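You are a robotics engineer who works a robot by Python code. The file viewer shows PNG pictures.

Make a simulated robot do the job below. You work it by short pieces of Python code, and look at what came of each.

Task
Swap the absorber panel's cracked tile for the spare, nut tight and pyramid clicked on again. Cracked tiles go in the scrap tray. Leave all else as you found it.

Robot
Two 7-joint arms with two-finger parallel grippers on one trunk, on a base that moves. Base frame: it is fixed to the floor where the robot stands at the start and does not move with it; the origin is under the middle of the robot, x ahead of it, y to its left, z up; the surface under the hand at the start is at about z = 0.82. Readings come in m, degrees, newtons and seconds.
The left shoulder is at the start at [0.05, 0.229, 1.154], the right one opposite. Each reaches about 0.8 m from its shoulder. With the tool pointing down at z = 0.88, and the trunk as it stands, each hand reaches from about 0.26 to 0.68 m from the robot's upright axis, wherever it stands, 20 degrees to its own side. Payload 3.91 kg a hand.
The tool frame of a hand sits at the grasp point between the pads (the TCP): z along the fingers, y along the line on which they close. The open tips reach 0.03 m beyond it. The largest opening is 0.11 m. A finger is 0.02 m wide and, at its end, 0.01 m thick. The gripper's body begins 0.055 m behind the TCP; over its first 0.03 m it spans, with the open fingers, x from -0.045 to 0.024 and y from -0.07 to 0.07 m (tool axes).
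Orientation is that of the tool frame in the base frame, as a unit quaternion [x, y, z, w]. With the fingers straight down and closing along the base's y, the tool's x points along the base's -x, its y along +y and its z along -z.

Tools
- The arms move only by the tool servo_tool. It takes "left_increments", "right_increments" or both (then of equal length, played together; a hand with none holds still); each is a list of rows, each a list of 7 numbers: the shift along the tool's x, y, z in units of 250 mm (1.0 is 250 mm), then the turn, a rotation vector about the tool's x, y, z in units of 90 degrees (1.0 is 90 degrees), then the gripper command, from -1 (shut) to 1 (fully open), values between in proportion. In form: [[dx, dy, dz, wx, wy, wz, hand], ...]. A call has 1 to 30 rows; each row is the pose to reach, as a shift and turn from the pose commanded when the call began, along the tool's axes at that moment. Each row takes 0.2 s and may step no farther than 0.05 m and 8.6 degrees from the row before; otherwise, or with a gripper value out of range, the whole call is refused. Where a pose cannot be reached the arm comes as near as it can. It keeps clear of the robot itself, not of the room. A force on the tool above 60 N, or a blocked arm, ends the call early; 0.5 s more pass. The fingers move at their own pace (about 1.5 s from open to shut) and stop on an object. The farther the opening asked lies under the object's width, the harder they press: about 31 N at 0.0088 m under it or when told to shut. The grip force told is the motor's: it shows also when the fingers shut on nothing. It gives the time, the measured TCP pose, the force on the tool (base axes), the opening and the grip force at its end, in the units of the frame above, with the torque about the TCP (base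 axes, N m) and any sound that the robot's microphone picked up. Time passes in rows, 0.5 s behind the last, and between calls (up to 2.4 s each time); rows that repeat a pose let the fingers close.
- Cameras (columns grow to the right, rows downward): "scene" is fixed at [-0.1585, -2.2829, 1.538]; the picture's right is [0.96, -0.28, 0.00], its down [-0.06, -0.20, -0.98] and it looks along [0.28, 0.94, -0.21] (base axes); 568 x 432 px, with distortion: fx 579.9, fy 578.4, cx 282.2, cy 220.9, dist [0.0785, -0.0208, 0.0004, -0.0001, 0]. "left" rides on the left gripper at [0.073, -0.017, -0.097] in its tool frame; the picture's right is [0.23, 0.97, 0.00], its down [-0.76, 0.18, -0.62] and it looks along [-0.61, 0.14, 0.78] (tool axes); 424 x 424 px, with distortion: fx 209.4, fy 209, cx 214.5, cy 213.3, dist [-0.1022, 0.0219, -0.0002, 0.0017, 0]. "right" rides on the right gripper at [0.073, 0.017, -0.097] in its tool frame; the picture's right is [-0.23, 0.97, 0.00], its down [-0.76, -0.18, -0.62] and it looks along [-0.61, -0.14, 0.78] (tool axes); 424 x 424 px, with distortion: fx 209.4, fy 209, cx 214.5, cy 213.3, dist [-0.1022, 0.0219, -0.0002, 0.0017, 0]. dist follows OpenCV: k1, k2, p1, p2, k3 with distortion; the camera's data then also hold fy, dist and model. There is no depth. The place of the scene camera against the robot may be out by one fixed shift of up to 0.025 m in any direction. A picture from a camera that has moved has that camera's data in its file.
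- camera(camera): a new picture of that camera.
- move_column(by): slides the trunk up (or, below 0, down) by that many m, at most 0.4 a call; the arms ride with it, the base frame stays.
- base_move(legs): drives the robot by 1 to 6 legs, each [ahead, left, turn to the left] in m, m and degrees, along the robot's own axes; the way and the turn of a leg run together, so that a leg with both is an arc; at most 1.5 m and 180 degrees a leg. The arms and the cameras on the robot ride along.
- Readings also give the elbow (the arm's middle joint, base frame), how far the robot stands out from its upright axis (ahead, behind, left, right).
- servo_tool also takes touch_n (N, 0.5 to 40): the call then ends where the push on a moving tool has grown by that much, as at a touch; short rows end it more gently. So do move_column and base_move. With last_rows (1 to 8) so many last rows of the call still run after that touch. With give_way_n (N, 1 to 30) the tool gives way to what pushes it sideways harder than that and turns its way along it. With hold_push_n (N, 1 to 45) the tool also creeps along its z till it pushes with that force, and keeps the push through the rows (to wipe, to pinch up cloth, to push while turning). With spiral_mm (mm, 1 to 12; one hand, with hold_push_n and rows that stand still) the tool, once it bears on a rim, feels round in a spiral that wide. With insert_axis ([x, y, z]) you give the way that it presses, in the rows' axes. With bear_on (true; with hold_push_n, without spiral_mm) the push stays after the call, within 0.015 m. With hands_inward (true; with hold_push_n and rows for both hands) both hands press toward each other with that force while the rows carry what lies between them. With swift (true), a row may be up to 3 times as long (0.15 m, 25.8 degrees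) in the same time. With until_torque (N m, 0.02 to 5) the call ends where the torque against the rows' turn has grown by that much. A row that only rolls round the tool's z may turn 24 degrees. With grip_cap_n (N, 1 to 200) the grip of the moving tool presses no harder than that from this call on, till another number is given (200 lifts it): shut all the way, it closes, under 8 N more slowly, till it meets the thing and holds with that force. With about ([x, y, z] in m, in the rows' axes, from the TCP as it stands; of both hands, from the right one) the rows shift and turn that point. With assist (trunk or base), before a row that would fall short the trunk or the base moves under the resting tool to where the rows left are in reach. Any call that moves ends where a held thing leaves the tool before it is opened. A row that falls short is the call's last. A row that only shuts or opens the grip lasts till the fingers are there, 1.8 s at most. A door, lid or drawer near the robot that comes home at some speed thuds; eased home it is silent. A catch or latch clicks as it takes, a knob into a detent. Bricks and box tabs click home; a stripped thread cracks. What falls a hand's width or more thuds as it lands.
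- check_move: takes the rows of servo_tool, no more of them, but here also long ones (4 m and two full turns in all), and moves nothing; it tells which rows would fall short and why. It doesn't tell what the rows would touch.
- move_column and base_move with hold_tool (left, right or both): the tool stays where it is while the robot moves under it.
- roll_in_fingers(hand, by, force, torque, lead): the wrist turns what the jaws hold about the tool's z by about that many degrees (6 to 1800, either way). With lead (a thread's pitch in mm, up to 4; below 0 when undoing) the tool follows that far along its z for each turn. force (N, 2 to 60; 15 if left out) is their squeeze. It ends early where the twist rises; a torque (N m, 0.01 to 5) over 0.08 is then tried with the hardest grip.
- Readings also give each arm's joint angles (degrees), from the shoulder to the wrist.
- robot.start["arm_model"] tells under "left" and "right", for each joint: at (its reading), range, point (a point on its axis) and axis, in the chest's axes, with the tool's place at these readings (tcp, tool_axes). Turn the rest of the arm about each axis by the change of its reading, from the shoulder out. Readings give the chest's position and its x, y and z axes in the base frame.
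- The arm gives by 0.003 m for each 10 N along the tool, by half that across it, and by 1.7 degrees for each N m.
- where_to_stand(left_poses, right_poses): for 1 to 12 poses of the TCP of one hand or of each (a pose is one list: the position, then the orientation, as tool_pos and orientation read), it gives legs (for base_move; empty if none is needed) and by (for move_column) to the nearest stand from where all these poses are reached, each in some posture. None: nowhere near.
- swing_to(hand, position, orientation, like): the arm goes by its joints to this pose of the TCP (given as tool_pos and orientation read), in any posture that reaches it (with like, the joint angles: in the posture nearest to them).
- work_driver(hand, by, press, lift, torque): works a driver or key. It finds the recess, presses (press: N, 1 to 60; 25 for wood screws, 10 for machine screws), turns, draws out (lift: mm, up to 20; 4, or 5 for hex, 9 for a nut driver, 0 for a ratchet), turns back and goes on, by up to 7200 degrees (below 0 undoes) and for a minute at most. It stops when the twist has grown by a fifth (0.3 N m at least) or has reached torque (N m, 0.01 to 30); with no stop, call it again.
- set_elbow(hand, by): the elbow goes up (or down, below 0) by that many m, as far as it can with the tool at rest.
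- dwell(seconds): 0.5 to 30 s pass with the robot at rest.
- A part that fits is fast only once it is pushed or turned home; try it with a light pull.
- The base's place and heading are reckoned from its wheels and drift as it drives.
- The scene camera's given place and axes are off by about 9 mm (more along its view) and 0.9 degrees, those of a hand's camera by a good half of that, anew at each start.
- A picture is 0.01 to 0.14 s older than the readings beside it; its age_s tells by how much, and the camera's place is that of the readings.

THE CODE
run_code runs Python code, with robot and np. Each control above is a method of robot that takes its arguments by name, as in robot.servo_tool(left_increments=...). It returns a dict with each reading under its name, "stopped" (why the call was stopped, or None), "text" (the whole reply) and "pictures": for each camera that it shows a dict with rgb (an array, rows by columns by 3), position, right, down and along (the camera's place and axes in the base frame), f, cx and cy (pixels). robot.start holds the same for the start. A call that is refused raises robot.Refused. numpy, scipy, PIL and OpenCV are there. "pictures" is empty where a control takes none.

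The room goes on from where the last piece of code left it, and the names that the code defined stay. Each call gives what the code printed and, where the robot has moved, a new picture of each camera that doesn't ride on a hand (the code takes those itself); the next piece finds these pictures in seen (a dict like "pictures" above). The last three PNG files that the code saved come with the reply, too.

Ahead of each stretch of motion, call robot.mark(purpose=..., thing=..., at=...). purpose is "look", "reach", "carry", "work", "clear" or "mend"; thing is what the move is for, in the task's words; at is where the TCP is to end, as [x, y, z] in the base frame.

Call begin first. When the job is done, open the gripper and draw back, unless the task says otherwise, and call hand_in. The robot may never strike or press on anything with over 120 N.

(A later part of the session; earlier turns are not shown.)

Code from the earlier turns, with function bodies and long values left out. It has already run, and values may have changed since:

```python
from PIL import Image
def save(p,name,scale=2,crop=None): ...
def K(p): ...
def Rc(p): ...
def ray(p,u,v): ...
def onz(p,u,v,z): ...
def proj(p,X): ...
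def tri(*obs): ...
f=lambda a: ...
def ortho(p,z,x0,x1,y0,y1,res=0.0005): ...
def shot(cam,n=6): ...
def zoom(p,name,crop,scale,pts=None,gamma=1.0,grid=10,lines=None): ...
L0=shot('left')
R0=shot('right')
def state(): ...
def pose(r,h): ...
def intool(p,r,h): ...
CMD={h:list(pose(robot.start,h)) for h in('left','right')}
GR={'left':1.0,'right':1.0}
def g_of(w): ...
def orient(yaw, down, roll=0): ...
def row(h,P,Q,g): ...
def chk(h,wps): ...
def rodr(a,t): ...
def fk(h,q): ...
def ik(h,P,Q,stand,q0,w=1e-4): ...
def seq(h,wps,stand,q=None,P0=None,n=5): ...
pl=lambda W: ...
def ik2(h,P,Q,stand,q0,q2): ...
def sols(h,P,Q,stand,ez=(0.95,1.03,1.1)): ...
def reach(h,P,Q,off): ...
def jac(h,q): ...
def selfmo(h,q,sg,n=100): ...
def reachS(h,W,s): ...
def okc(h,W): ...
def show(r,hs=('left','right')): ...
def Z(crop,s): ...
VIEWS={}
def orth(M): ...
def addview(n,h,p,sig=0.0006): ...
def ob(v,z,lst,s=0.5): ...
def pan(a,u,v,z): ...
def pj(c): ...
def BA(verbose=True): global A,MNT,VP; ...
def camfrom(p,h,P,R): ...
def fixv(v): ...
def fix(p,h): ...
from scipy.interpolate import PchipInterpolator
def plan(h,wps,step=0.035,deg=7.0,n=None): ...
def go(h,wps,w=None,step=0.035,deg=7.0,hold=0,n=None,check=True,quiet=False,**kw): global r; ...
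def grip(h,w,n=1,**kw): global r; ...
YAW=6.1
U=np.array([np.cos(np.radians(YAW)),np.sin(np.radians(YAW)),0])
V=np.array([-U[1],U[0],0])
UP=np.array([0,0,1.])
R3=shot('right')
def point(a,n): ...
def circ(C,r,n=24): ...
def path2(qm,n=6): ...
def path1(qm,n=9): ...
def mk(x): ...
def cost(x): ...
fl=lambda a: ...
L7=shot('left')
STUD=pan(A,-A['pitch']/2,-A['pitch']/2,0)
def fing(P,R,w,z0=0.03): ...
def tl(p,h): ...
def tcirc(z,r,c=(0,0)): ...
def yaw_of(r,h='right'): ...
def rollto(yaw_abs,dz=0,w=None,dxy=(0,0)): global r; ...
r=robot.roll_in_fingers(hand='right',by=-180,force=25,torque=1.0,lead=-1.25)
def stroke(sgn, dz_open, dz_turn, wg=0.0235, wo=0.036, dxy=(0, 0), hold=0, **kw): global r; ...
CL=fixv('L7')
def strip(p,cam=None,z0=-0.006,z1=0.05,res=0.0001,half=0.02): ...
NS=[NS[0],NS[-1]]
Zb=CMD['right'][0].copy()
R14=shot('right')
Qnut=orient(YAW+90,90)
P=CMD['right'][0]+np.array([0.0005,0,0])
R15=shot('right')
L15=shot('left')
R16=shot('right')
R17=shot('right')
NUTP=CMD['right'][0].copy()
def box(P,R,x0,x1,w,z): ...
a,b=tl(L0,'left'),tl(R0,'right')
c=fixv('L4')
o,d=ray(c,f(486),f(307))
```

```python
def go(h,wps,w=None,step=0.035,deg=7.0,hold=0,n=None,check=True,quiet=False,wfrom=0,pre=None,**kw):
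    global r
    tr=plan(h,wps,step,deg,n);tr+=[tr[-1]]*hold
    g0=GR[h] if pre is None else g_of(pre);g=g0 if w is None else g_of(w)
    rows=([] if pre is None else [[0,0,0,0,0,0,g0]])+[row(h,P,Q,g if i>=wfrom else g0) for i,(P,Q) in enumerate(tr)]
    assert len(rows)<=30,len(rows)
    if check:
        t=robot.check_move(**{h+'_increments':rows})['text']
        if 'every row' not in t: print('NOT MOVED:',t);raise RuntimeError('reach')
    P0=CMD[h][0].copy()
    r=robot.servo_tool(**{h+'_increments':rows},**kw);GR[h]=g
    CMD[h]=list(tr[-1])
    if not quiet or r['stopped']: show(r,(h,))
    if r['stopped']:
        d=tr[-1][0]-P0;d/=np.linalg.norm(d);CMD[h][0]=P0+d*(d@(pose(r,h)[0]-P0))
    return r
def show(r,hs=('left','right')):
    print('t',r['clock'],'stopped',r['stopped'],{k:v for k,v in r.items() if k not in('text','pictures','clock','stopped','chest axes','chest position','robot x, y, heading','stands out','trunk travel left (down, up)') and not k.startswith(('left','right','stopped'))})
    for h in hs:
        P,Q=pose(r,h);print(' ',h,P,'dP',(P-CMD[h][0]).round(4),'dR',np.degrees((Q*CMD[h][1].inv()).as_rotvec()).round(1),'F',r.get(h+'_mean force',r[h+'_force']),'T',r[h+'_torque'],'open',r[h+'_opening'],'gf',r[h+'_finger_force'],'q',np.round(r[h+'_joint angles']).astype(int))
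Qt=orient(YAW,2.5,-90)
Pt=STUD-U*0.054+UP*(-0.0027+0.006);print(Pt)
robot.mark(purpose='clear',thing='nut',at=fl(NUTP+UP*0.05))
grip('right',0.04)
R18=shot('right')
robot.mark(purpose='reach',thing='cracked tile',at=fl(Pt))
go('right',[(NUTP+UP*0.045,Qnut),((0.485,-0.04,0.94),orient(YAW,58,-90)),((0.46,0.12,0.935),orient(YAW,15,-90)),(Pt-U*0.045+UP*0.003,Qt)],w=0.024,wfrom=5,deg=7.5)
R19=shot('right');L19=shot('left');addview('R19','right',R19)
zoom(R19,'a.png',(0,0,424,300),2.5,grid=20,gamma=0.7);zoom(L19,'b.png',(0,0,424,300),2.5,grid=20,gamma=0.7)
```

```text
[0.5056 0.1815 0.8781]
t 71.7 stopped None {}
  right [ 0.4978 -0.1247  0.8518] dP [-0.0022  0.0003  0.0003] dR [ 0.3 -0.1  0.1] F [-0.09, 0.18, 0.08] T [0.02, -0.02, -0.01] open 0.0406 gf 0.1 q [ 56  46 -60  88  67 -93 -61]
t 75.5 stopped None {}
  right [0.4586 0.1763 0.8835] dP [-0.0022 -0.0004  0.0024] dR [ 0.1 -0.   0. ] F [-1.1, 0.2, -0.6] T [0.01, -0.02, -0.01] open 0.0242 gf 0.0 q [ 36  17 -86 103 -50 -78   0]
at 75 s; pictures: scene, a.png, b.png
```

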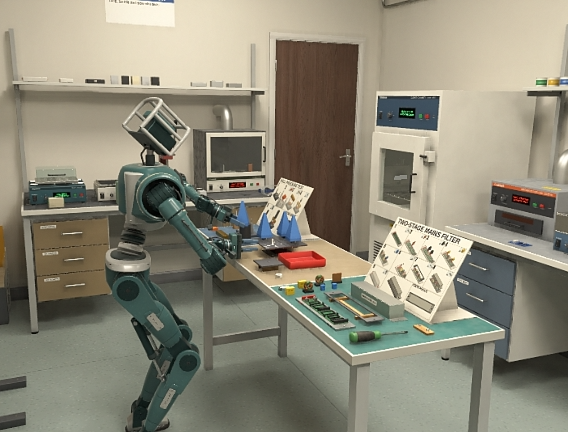

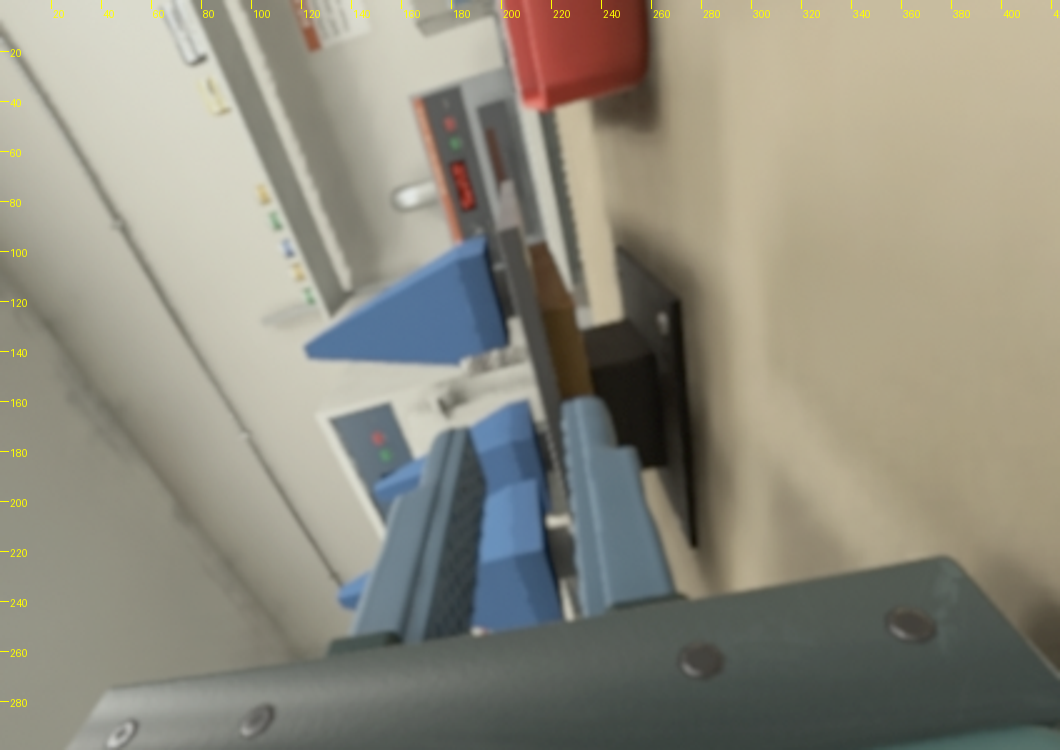

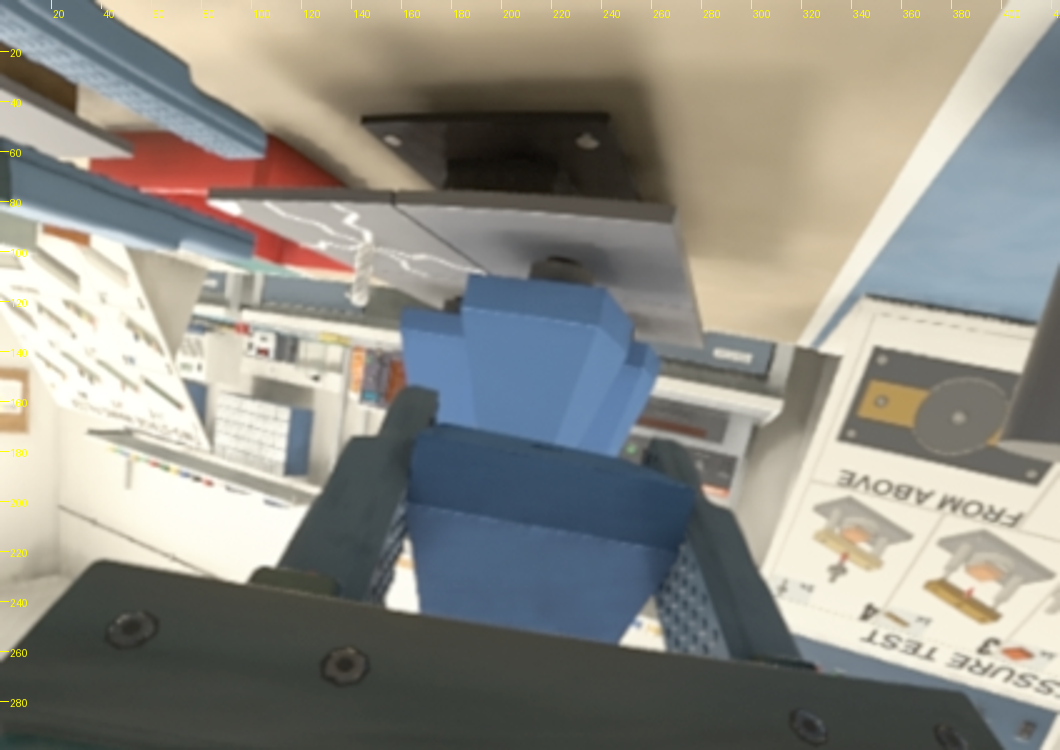

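```python
def tilebox(C,R=None,th=0.0055):
    R=np.array([U,V,UP]).T if R is None else R
    return [[C+R@np.array([a,b,z]) for a,b in[(-.05,-.05),(-.05,.05),(.05,.05),(.05,-.05),(-.05,-.05)]] for z in(0,-th)]
zoom(fix(R19,'right'),'a.png',(150,60,290,220),6,gamma=0.7,lines=tilebox(STUD)+[[STUD,STUD+UP*.0284]])
zoom(CL|{'rgb':L19['rgb']},'b.png',(40,20,200,130),6,gamma=0.7,lines=fing(VIEWS['R19']['P'],VIEWS['R19']['R'],.0242,.028))
print(VIEWS['R19']['P'])
```

```text
[0.4576 0.176  0.8819]
at 75 s; pictures: a.png, b.png
```

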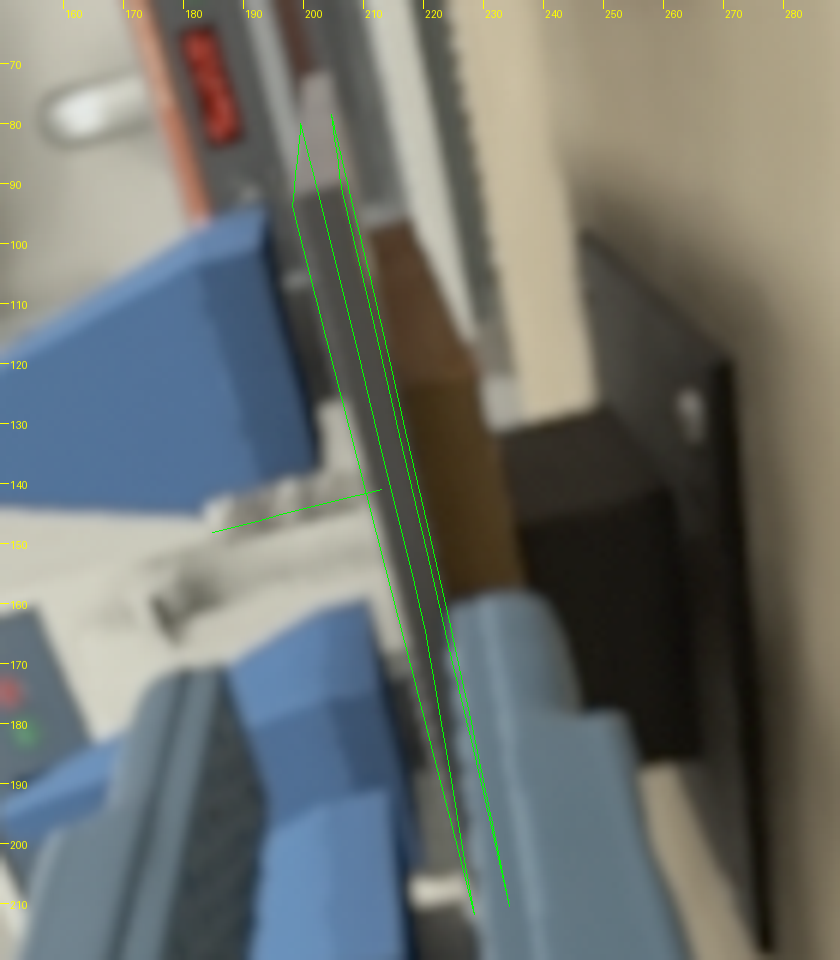

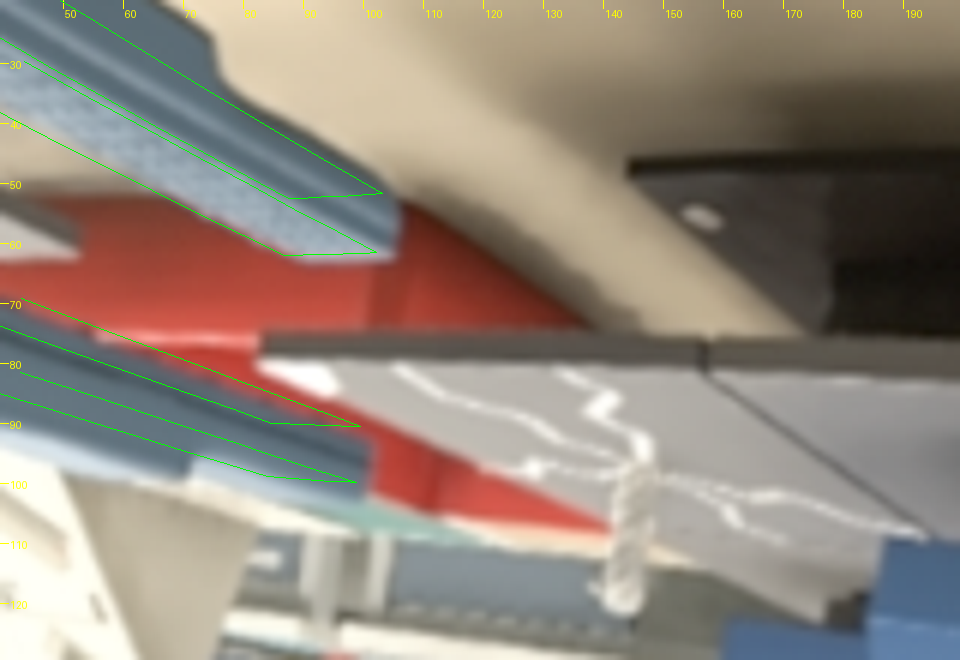

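```python
Pt=STUD-U*0.054+UP*0.0015
go('right',[(Pt-U*0.033,Qt),(Pt,Qt)],step=0.006,touch_n=5)
assert not r['stopped']
R20=shot('right');L20=shot('left');addview('R20','right',R20)
grip('right',0,3)
R21=shot('right');L21=shot('left');addview('R21','right',R21)
zoom(R21,'a.png',(150,60,290,240),5.5,gamma=0.7)
zoom(L20,'b.png',(40,20,200,130),6,gamma=0.7);zoom(L21,'c.png',(40,20,200,130),6,gamma=0.7)
```

```text
t 77.9 stopped None {}
  right [0.5049 0.1809 0.878 ] dP [-0.0007 -0.0006  0.0017] dR [0.1 0.2 0. ] F [-1.0, -0.1, 0.1] T [0.01, 0.01, -0.01] open 0.0242 gf 0.0 q [ 40  15 -84  95 -47 -73   4]
t 79.1 stopped None {}
  right [0.5047 0.181  0.8775] dP [-0.0009 -0.0005  0.0012] dR [ 0.2 -0.1  0. ] F [-0.04, 0.13, -0.32] T [-0.02, -0.06, 0.01] open 0.0057 gf 30.5 q [ 40  15 -84  94 -48 -73   4]
at 79 s; pictures: scene, a.png, b.png, c.png
```

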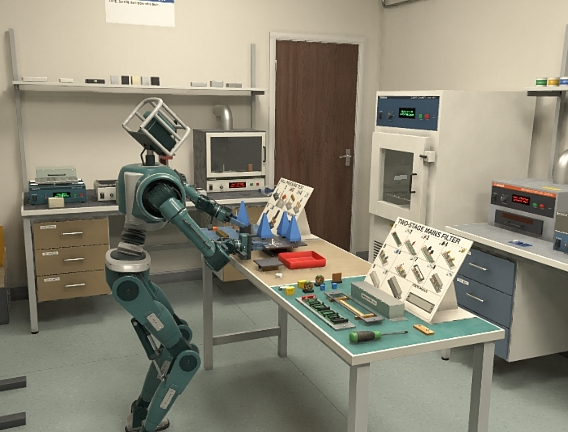

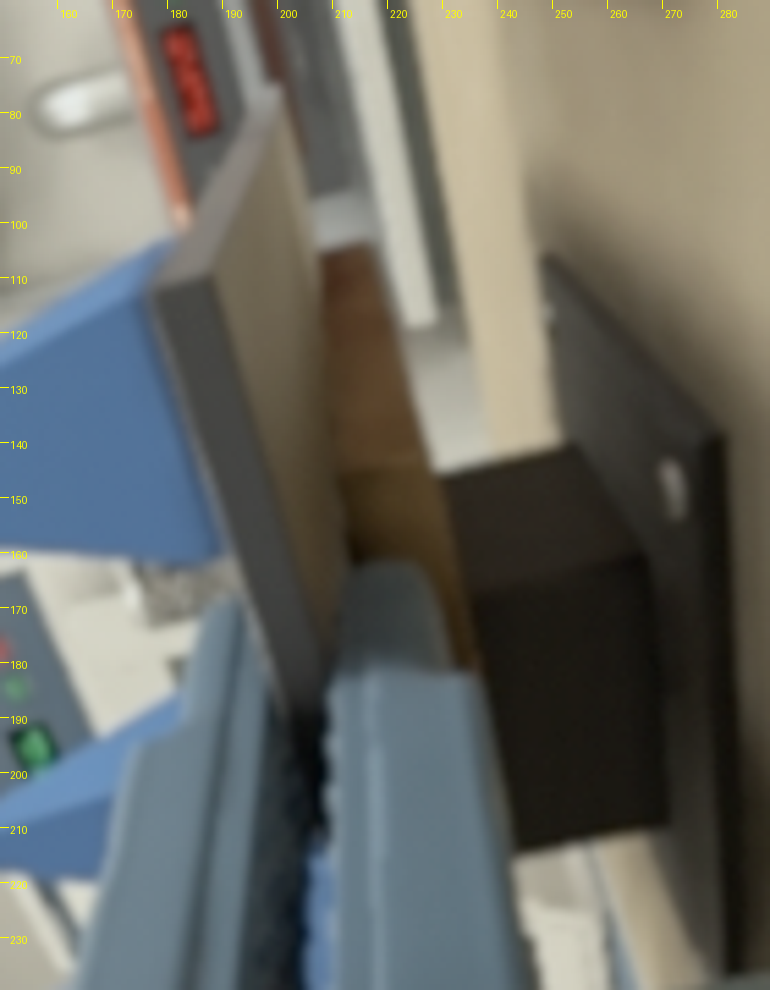

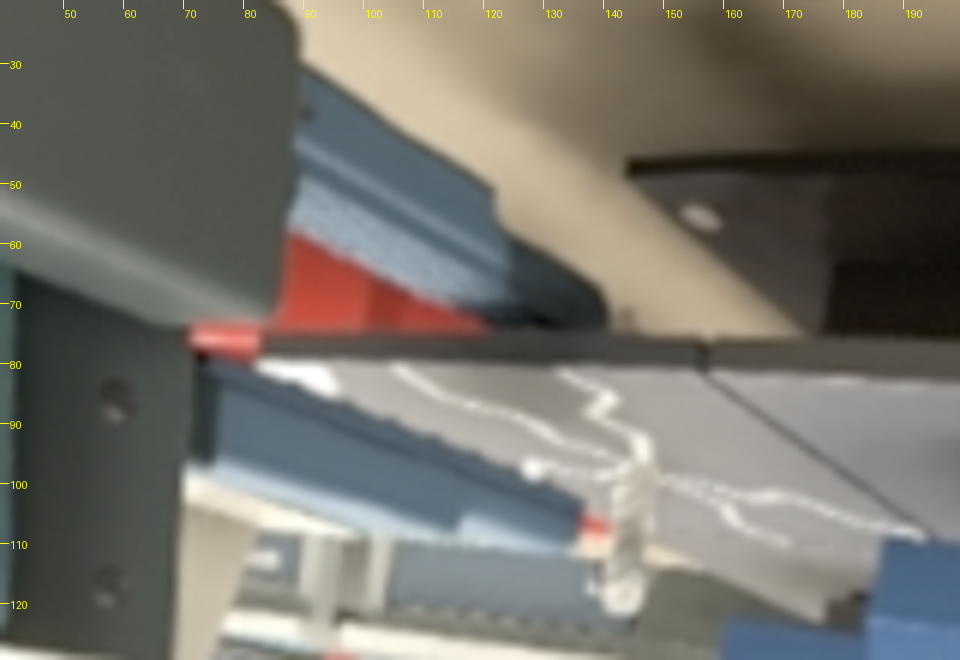

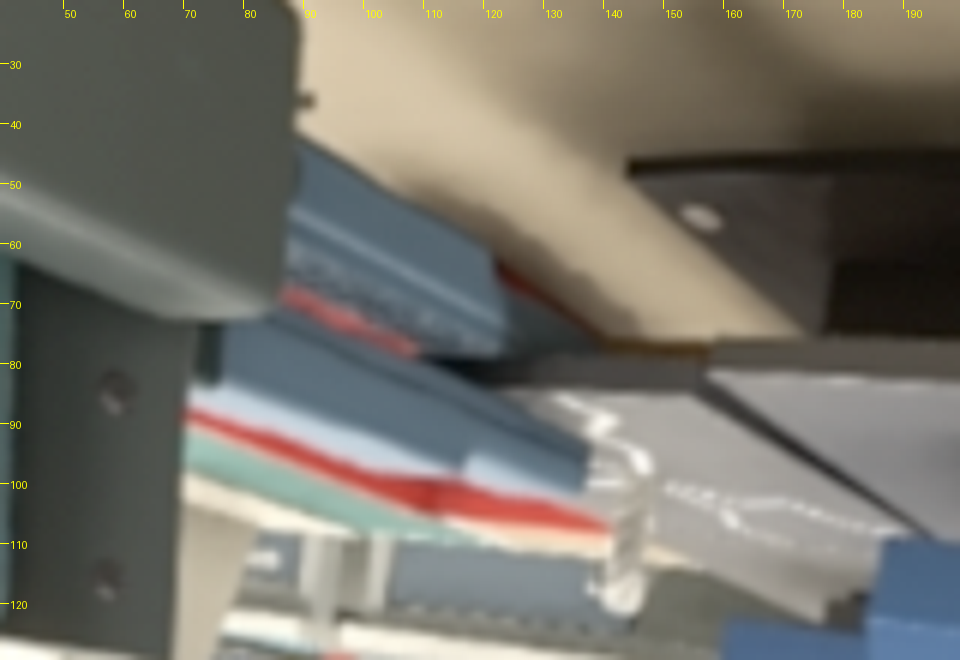

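```python
robot.mark(purpose='carry',thing='cracked tile',at=[0.59,0.04,0.86])
go('right',[(Pt+UP*0.04,Qt)],step=0.006,touch_n=10,hold=2)
R22=shot('right');L22=shot('left');addview('R22','right',R22)
zoom(R22,'a.png',(150,60,290,240),5.5,gamma=0.7)
zoom(L22,'b.png',(40,50,220,160),6,gamma=0.7)
c7,c15,c2,l2,l3,l6=fixv('R7'),fix(R15,'right'),fixv('R2'),fixv('L2'),fixv('L3'),fixv('L6')
for z in(0.845,0.85,0.855):
    print(z)
    for nm,c,pts in[('R7',c7,[(160,0),(300,150),(330,265),(200,450),(100,432),(0,337)]),('R15',c15,[(590,0),(680,185),(800,178),(1050,15)]),('R2',c2,[(570,500),(600,590),(620,457),(700,440),(777,540)]),('L3',l3,[(0,93),(300,160),(370,220),(100,227),(350,268)])]:
        X=np.array([onz(c,f(u),f(v),z) for u,v in pts])-STUD;print(nm,[(round(x@U,3),round(x@V,3)) for x in X.astype(float).tolist() for x in [np.array(x)]].__repr__().replace('np.float64',''))
```

```text
t 81.6 stopped None {}
  right [0.5056 0.1816 0.9138] dP [ 0.      0.0001 -0.0025] dR [ 0.  -0.1  0.1] F [-0.32, -0.2, -3.27] T [-0.02, 0.17, -0.05] open 0.0057 gf 30.6 q [ 42  16 -83 101 -43 -75  -2]
0.845
R7 [((-0.011), (-0.152)), ((-0.004), (-0.101)), ((0.022), (-0.075)), ((0.133), (-0.084)), ((0.156), (-0.126)), ((0.137), (-0.173))]
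R15 [((0.069), (-0.08)), ((0.013), (-0.077)), ((-0.009), (-0.11)), ((-0.014), (-0.185))]
R2 [((0.013), (-0.225)), ((0.112), (-0.228)), ((-0.011), (-0.181)), ((-0.005), (-0.125)), ((0.107), (-0.078))]
L3 [((0.017), (-0.2)), ((0.019), (-0.097)), ((0.077), (-0.085)), ((0.228), (-0.319)), ((0.205), (-0.127))]
0.85
R7 [((-0.012), (-0.15)), ((-0.005), (-0.1)), ((0.02), (-0.074)), ((0.128), (-0.083)), ((0.151), (-0.124)), ((0.132), (-0.17))]
R15 [((0.069), (-0.079)), ((0.014), (-0.076)), ((-0.008), (-0.109)), ((-0.012), (-0.182))]
R2 [((0.009), (-0.224)), ((0.107), (-0.228)), ((-0.014), (-0.181)), ((-0.009), (-0.126)), ((0.102), (-0.08))]
L3 [((0.002), (-0.187)), ((0.005), (-0.092)), ((0.058), (-0.08)), ((0.199), (-0.298)), ((0.177), (-0.119))]
0.855
R7 [((-0.013), (-0.147)), ((-0.006), (-0.099)), ((0.018), (-0.073)), ((0.124), (-0.082)), ((0.145), (-0.122)), ((0.128), (-0.167))]
R15 [((0.069), (-0.079)), ((0.015), (-0.075)), ((-0.006), (-0.107)), ((-0.011), (-0.178))]
R2 [((0.006), (-0.223)), ((0.102), (-0.227)), ((-0.017), (-0.181)), ((-0.012), (-0.126)), ((0.097), (-0.081))]
L3 [((-0.012), (-0.174)), ((-0.01), (-0.086)), ((0.04), (-0.075)), ((0.169), (-0.276)), ((0.149), (-0.111))]
at 82 s; pictures: scene, a.png, b.png
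```

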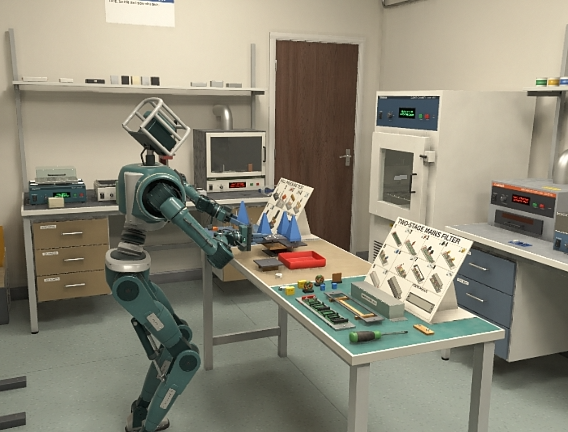

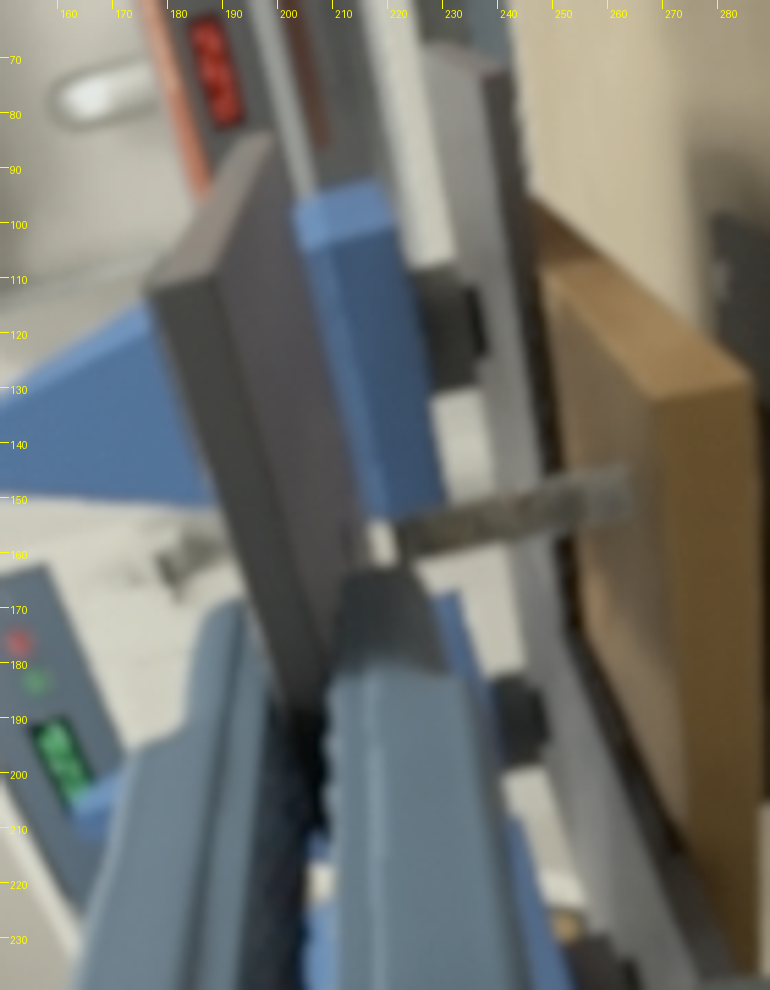

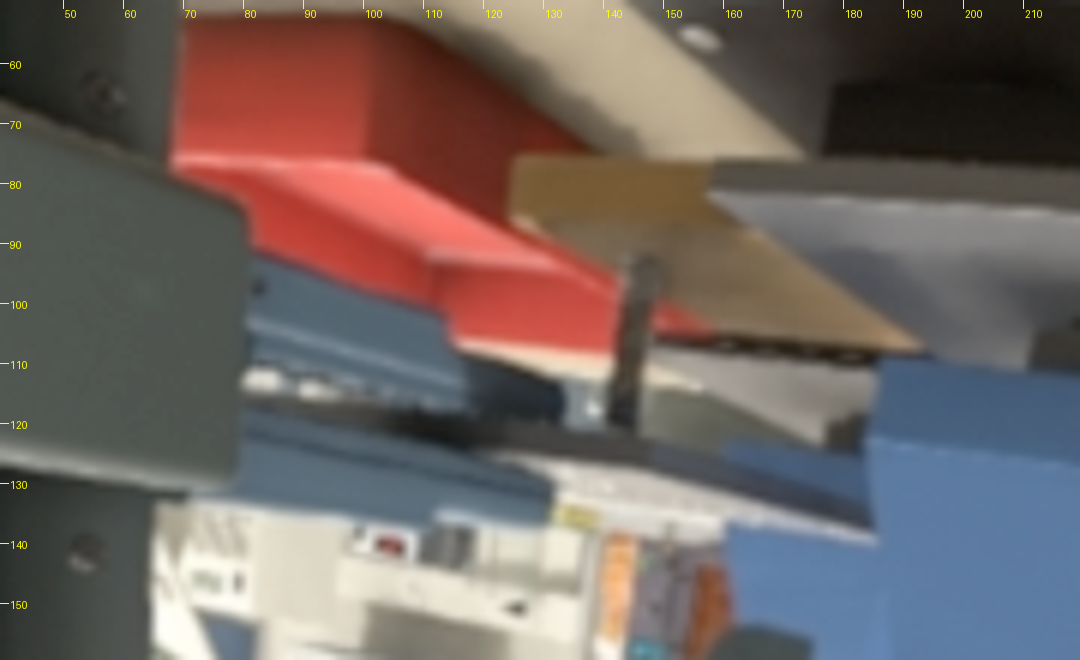

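```python
TC=STUD+U*0.0655-V*0.153;TC[2]=0.855;TY=1.5
TU=np.array([np.cos(np.radians(TY)),np.sin(np.radians(TY)),0]);TV=np.array([-TU[1],TU[0],0]);print(TC)
def sq(C,hw,z): return [[*(C+TU*a*hw+TV*b*hw)[:2],z] for a,b in[(-1,-1),(-1,1),(1,1),(1,-1),(-1,-1)]]
ln=[sq(TC,.075,.855),sq(TC,.070,.822)]
zoom(c7,'a.png',(0,0,180,220),3,lines=ln);zoom(c2,'b.png',(200,150,340,260),5,lines=ln);zoom(l3,'c.png',(0,0,180,130),5,lines=ln);zoom(l2,'d.png',(0,0,180,130),4,lines=ln)
I=Image.new('RGB',(1620,1320))
for n,p in zip('abcd',[(0,0),(540,0),(0,660),(900,660)]): I.paste(Image.open(n+'.png'),p)
import os
for n in 'abcd': os.remove(n+'.png')
I.save('m.png')
```

```text
[0.6407 0.042  0.855 ]
at 82 s; pictures: m.png
```

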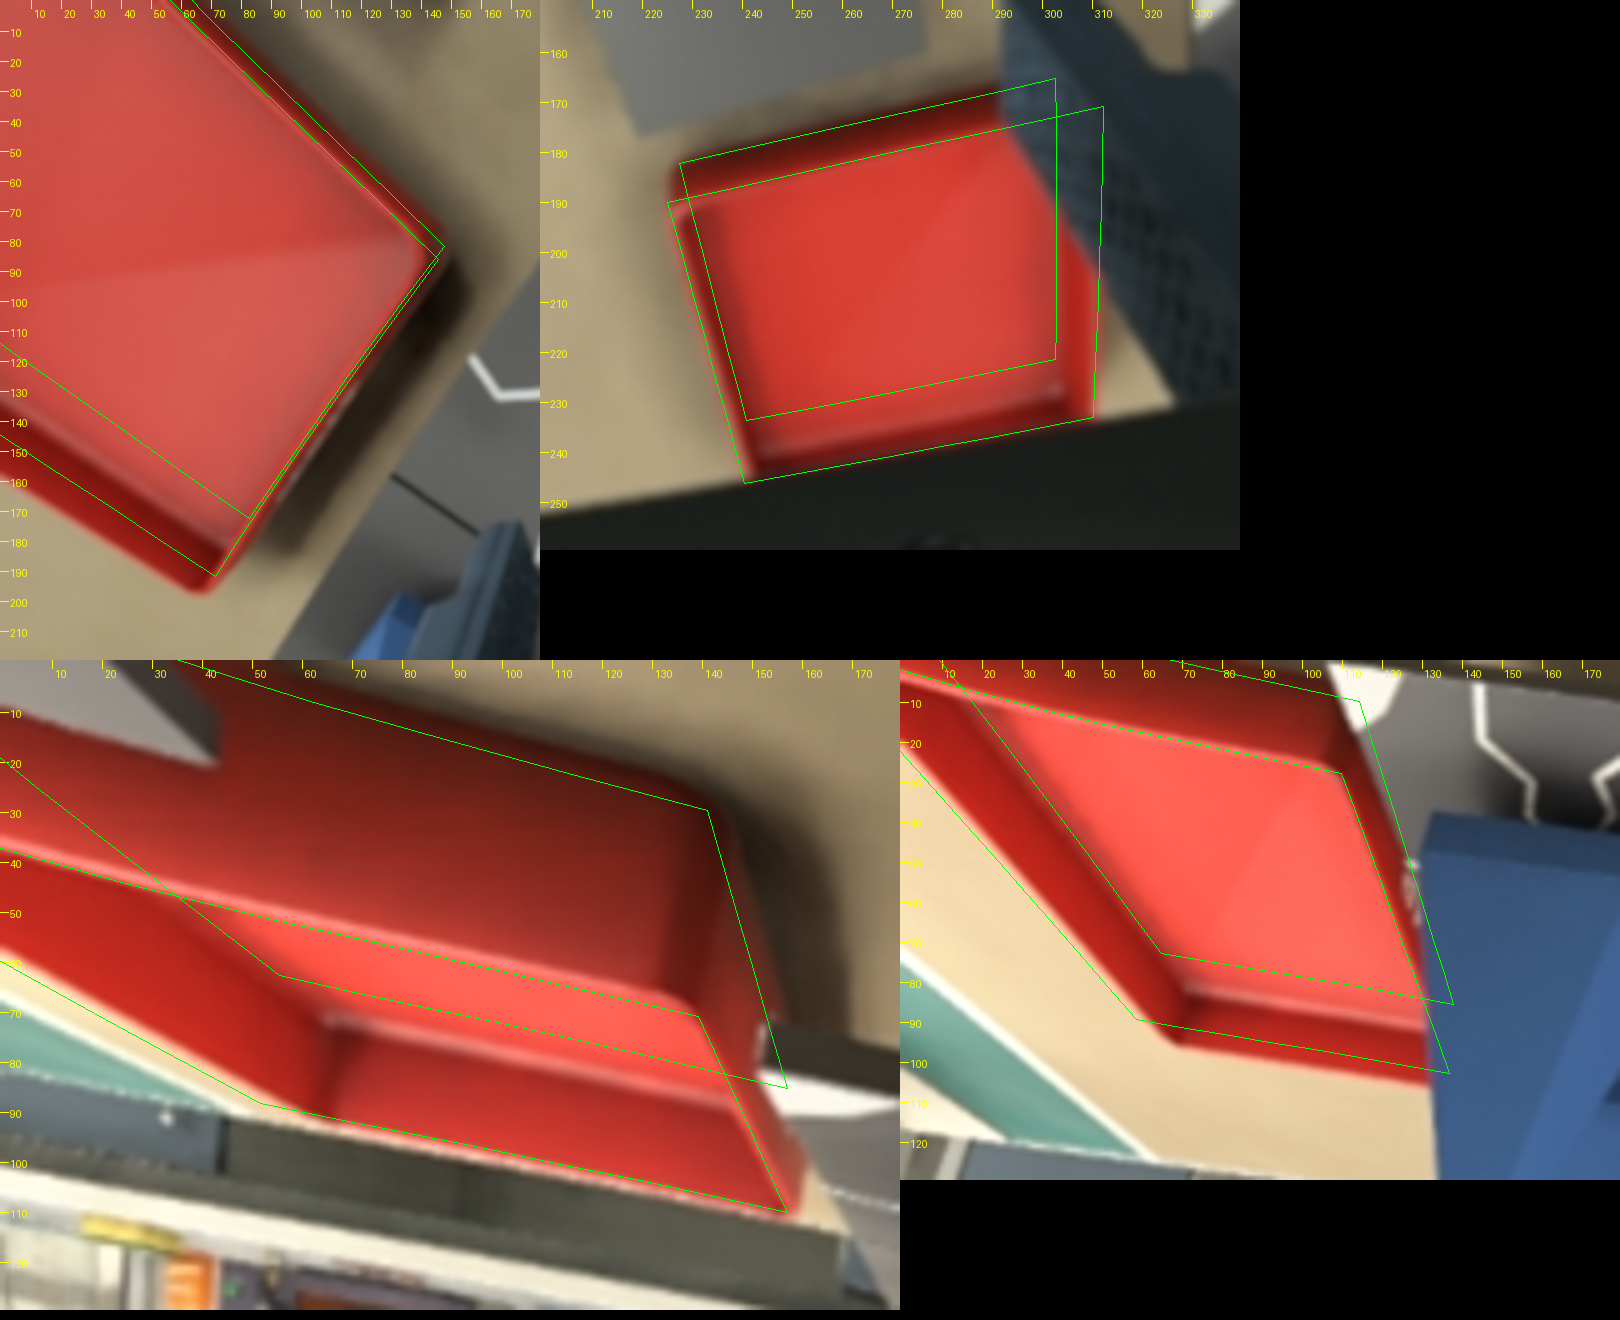

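```python
FE=TC+TU*0.074;FE[2]=0.822
def trayp(s,h,th,w):
    Q=orient(TY,th,-90);T=FE-TU*s/1000+UP*h/1000
    return (T-Q.apply([0,w/2000,0.028]),Q)
P1,Q1=trayp(62.3,43.6,35,5.7);print(P1)
P=CMD['right'][0]
go('right',[(P+UP*0.012-V*0.03,Qt),(P+UP*0.025-V*0.125+U*0.015,orient(3,14,-90)),(P1+UP*0.04-TU*0.025,orient(TY,30,-90)),(P1+UP*0.012,Q1)],step=0.028,deg=6)
R23=shot('right')
go('right',[(P1-UP*0.005,Q1)],n=6,touch_n=1.5)
R24=shot('right');L24=shot('left')
zoom(R24,'a.png',(0,0,424,300),2.5,grid=20,gamma=0.7);zoom(L24,'b.png',(0,30,200,160),5,gamma=0.7)
```

```text
[0.6311 0.0418 0.884 ]
t 84.2 stopped None {}
  right [0.629  0.0416 0.8953] dP [-0.0021 -0.0002 -0.0007] dR [ 0.4 -0.3  0.1] F [-0.4, 0.0, -3.1] T [-0.01, 0.15, -0.02] open 0.0057 gf 30.9 q [ 57  29 -71  90  13 -62 -23]
t 85.7 stopped stopped in row 5 (right hand): the force on the tool changed by as much as was asked; the commanded pose now lies on the row's line, as far along as the tool got {}
  right [0.6298 0.0426 0.8851] dP [-0.0013  0.0008  0.0061] dR [ 0.3 -0.5  0.1] F [-0.7, -0.2, -2.0] T [-0.09, 0.0, 0.04] open 0.0057 gf 31.1 q [ 56  28 -71  89  11 -61 -23]
at 86 s; pictures: scene, a.png, b.png
```

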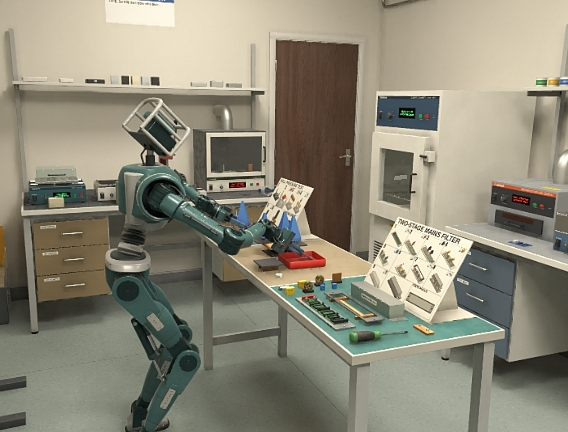

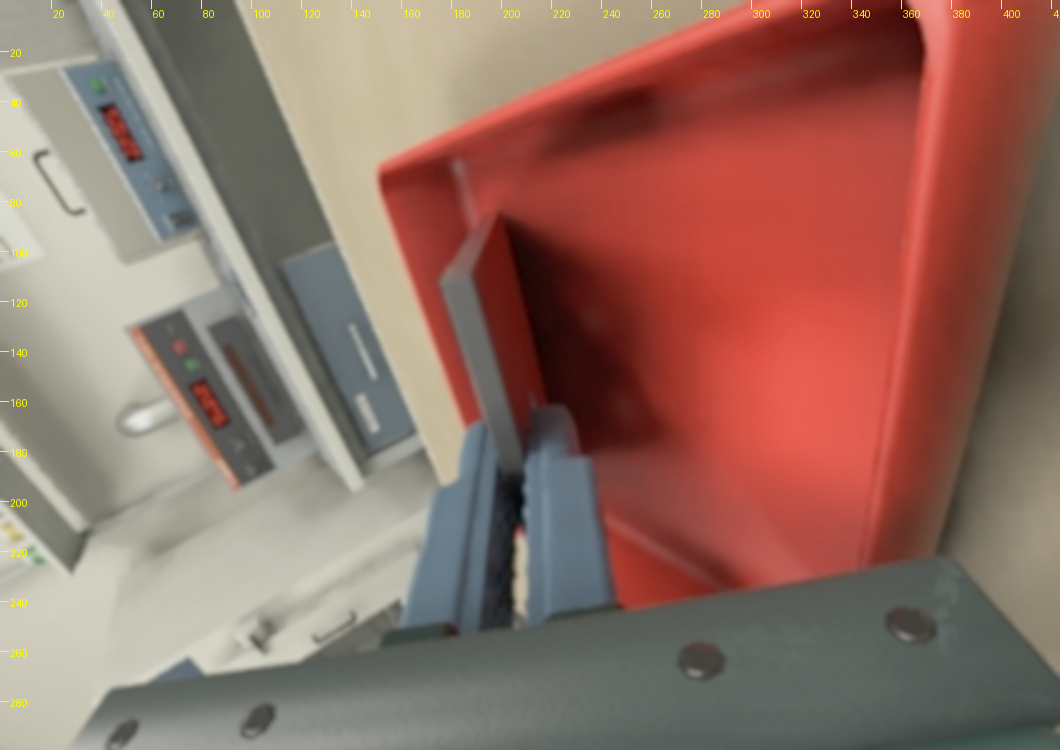

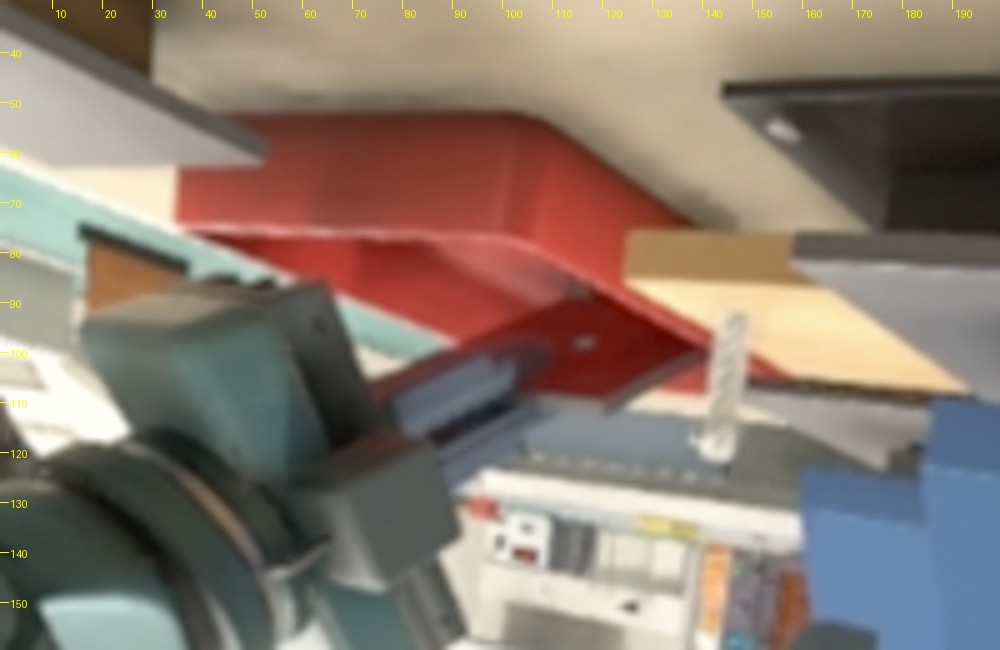

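```python
keys=[(62.3,44.5,35,5.7),(68,36,36,22),(76,28,42,36),(88,19,50,38),(98,12,56,38),(106,10,60,38)]
kk=PchipInterpolator([0,2,4,6.5,9,12],np.array(keys));rows=[]
for t in range(1,13):
    s_,h_,th_,w_=kk(t);P,Q=trayp(s_,h_,th_,w_);rows.append(row('right',P,Q,g_of(w_/1000)))
print(robot.check_move(right_increments=rows)['text'])
r=robot.servo_tool(right_increments=rows);CMD['right']=[P,Q];GR['right']=g_of(0.038);show(r,('right',))
R25=shot('right');L25=shot('left')
zoom(R25,'a.png',(0,0,424,300),2.5,grid=20,gamma=0.7);zoom(L25,'b.png',(0,30,200,160),5,gamma=0.7)
```

```text
every row is in reach
t 88.4 stopped None {}
  right [0.6099 0.0425 0.8673] dP [-0.0012  0.0012  0.0016] dR [ 0.2 -0.4  0.1] F [1.0, 0.3, 0.5] T [-0.01, 0.01, -0.02] open 0.0361 gf 0.1 q [ 62  25 -69  80  40 -73 -39]
at 88 s; pictures: scene, a.png, b.png
```

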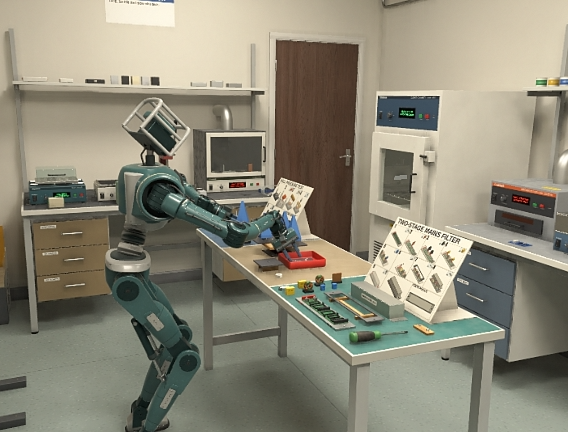

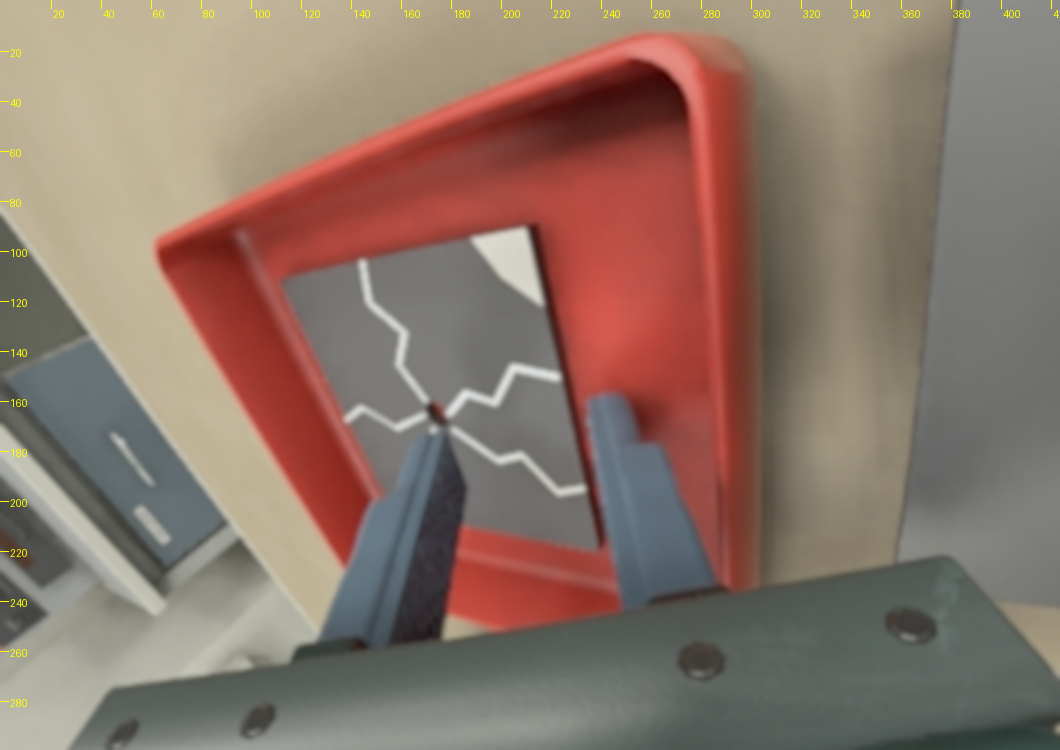

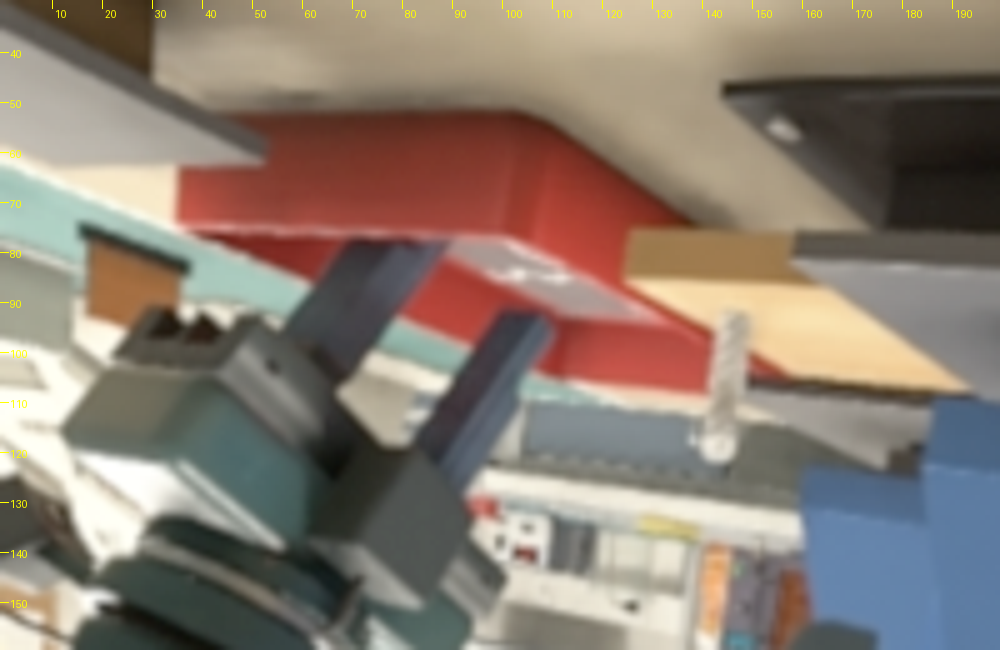

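```python
SP=np.array([A['sx'],A['sy'],A['sz']])
Ps=SP-U*0.054+UP*(-0.0027+0.002);preS=Ps-U*0.035
mid=(np.array([0.465,0.008,0.915]),orient(YAW,40,-90))
P,Q=CMD['right']
w1=(P-Q.apply([0,0,0.025])+UP*0.025,Q)
t=chk('right',[w1,mid,(preS+UP*0.03,orient(YAW,14,-90)),(preS,Qt),(Ps,Qt),(Ps+UP*0.08,Qt),(Pt+UP*0.045,Qt)])['text']
assert 'every row' in t
robot.mark(purpose='reach',thing='spare tile',at=fl(Ps))
go('right',[w1,((0.54,0.028,0.93),orient(4,52,-90)),mid],w=0.018,wfrom=4)
R26=shot('right');addview('R26','right',R26)
zoom(fix(R26,'right'),'a.png',(140,40,380,260),4.5,gamma=0.7)
print(proj(fix(R26,'right'),[point(A,('sp',a,b)) for a,b in[(-1,-1),(-1,1),(1,1),(1,-1),(0,0)]]))
```

```text
every row is in reach
t 90.5 stopped None {}
  right [0.4645 0.0086 0.9158] dP [-0.0005  0.0006  0.0008] dR [ 0.3 -0.2  0. ] F [-0.4, -1.0, 0.9] T [-0.01, -0.02, -0.03] open 0.0186 gf 0.1 q [ 50  49 -72 129  15 -76 -18]
[[317.2946  60.8805]
 [310.4686 216.1533]
 [223.2027 181.2589]
 [197.647   77.6275]
 [252.7115 143.2338]]
at 90 s; pictures: scene, a.png
```

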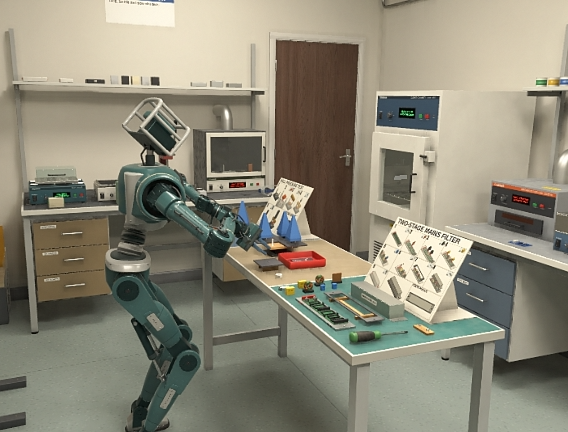

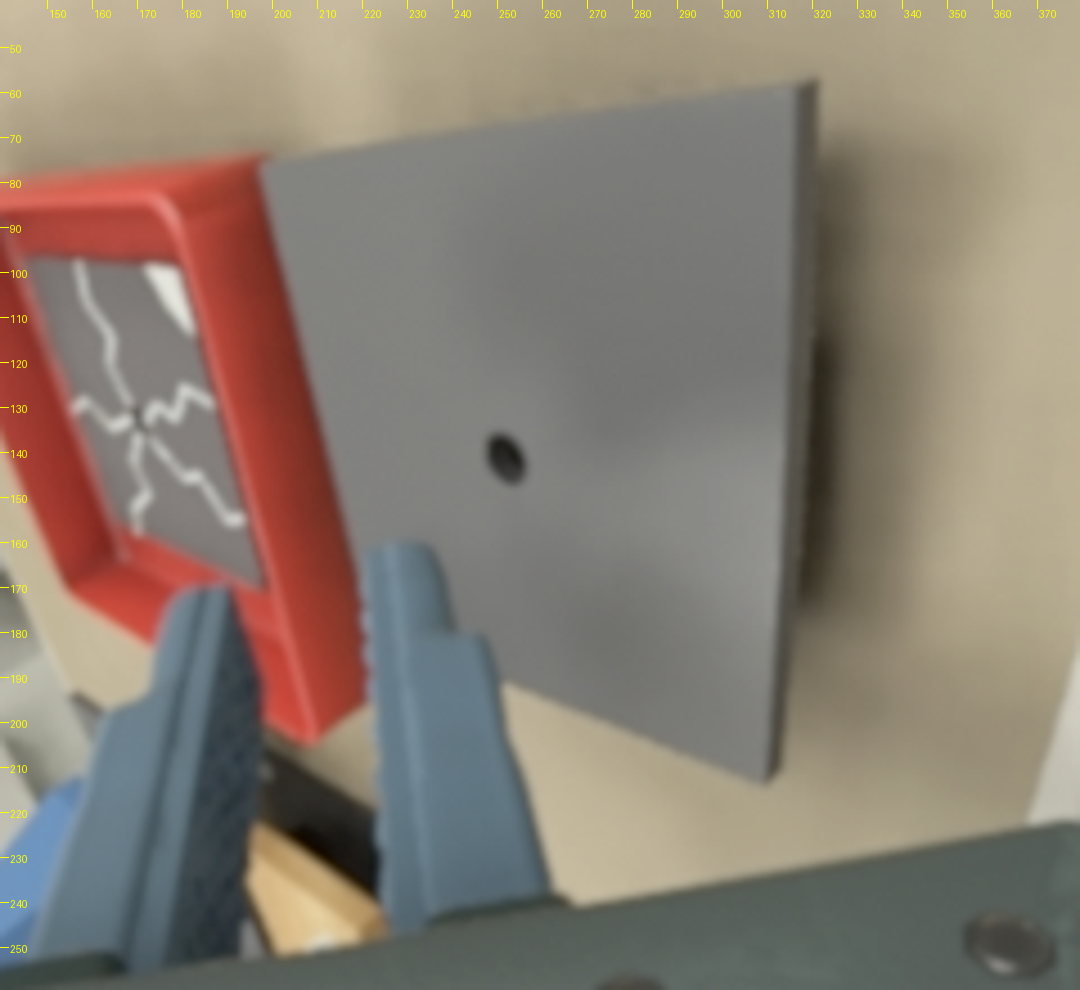

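```python
ob('R26',Z((140,40),4.5),[(('sp',-1,-1),796,85),(('sp',-1,1),767,786),(('sp',1,-1),257,165),(('sp',0,0),506,458)])
ob('R15',Z((330,30),6),[(('sp',1,1),139,375),(('sp',-1,1),299,870)],0.7)
ob('R15',Z((0,0),2.5),[(('g',0,0),310,362),(('g',-1,-1),727,408),(('g',0,-1),554,133)],0.8)
ob('R19',Z((150,60),6),[(('g',-1,-1),291,196),(('g',-1,-1,1),341,184),(('ax','ztop'),204,521),(('w','f1'),733,358),(('g',1,-1),300,75)],0.7)
for v in VIEWS: VIEWS[v]['sig']=max(VIEWS[v]['sig'],0.0009)
BA()
STUD0=STUD.copy();STUD=pan(A,-A['pitch']/2,-A['pitch']/2,0)
SP=np.array([A['sx'],A['sy'],A['sz']])
Ps=SP+(Pt-STUD);Ps[2]=SP[2]-0.0027+0.001;preS=Ps-U*0.035;print(Ps)
go('right',[((0.42,0.0,0.895),orient(YAW,24,-90)),(preS+UP*0.02,orient(YAW,10,-90)),(preS+UP*0.002,Qt)],step=0.025)
R27=shot('right');addview('R27','right',R27)
zoom(fix(R27,'right'),'a.png',(140,50,330,240),5.5,gamma=0.7,lines=tilebox(SP))
```

```text
px 0.6049(0.0005), py 0.2432(0.0004), pz 0.8749(0.0006), yaw 0.1051(0.0021), pitch 0.1023(0.0003), hw 0.0279(0.0001), s0 0.0157(0.0002), s1 0.0286(0.0002), tip 0.1310(0.0006), th 0.0054(0.0002), fw 0.0091(0.0002), fz 0.0267(0.0007), sx 0.4893(0.0006), sy 0.0036(0.0005), sz 0.8495(0.0007), syaw 0.1089(0.0041), k1u -0.0871(0.0003), k1v -0.0672(0.0002), k2u -0.0910(0.0003), k2v -0.0246(0.0002), k3u -0.0806(0.0003), k3v -0.0381(0.0002), k4u -0.0766(0.0003), k4v -0.0562(0.0002), fx 0.0018(0.0005), f1x 0.5525(0.0010), f1y 0.1778(0.0005), f1z 0.8193(0.0007), f2x 0.5397(0.0008), f2y 0.2967(0.0007), f2z 0.8194(0.0008), ztop 0.0285(0.0003), znut 0.0140(0.0004)
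yaw 6.019514237303821 6.2415290126358745 mounts [-0.0049  0.0011  0.0013  0.0005 -0.0048  0.0051 -0.0042  0.0014  0.0001
 -0.0071 -0.009   0.0009]
stud [0.5594 0.1869 0.8749]
rms 0.5677533996635681
  bad ('L6', ('g', 0, -1)) [-1.319  -0.1628]
[ 0.4356 -0.0019  0.8478]
t 92.4 stopped None {}
  right [ 0.401  -0.0071  0.8501] dP [ 0.0002 -0.0015  0.0003] dR [-0.2  0.   0.2] F [0.7, -0.5, 0.2] T [0.0, 0.01, -0.01] open 0.0186 gf 0.0 q [ 24  51 -84 120 -64 -70  17]
at 92 s; pictures: scene, a.png
```

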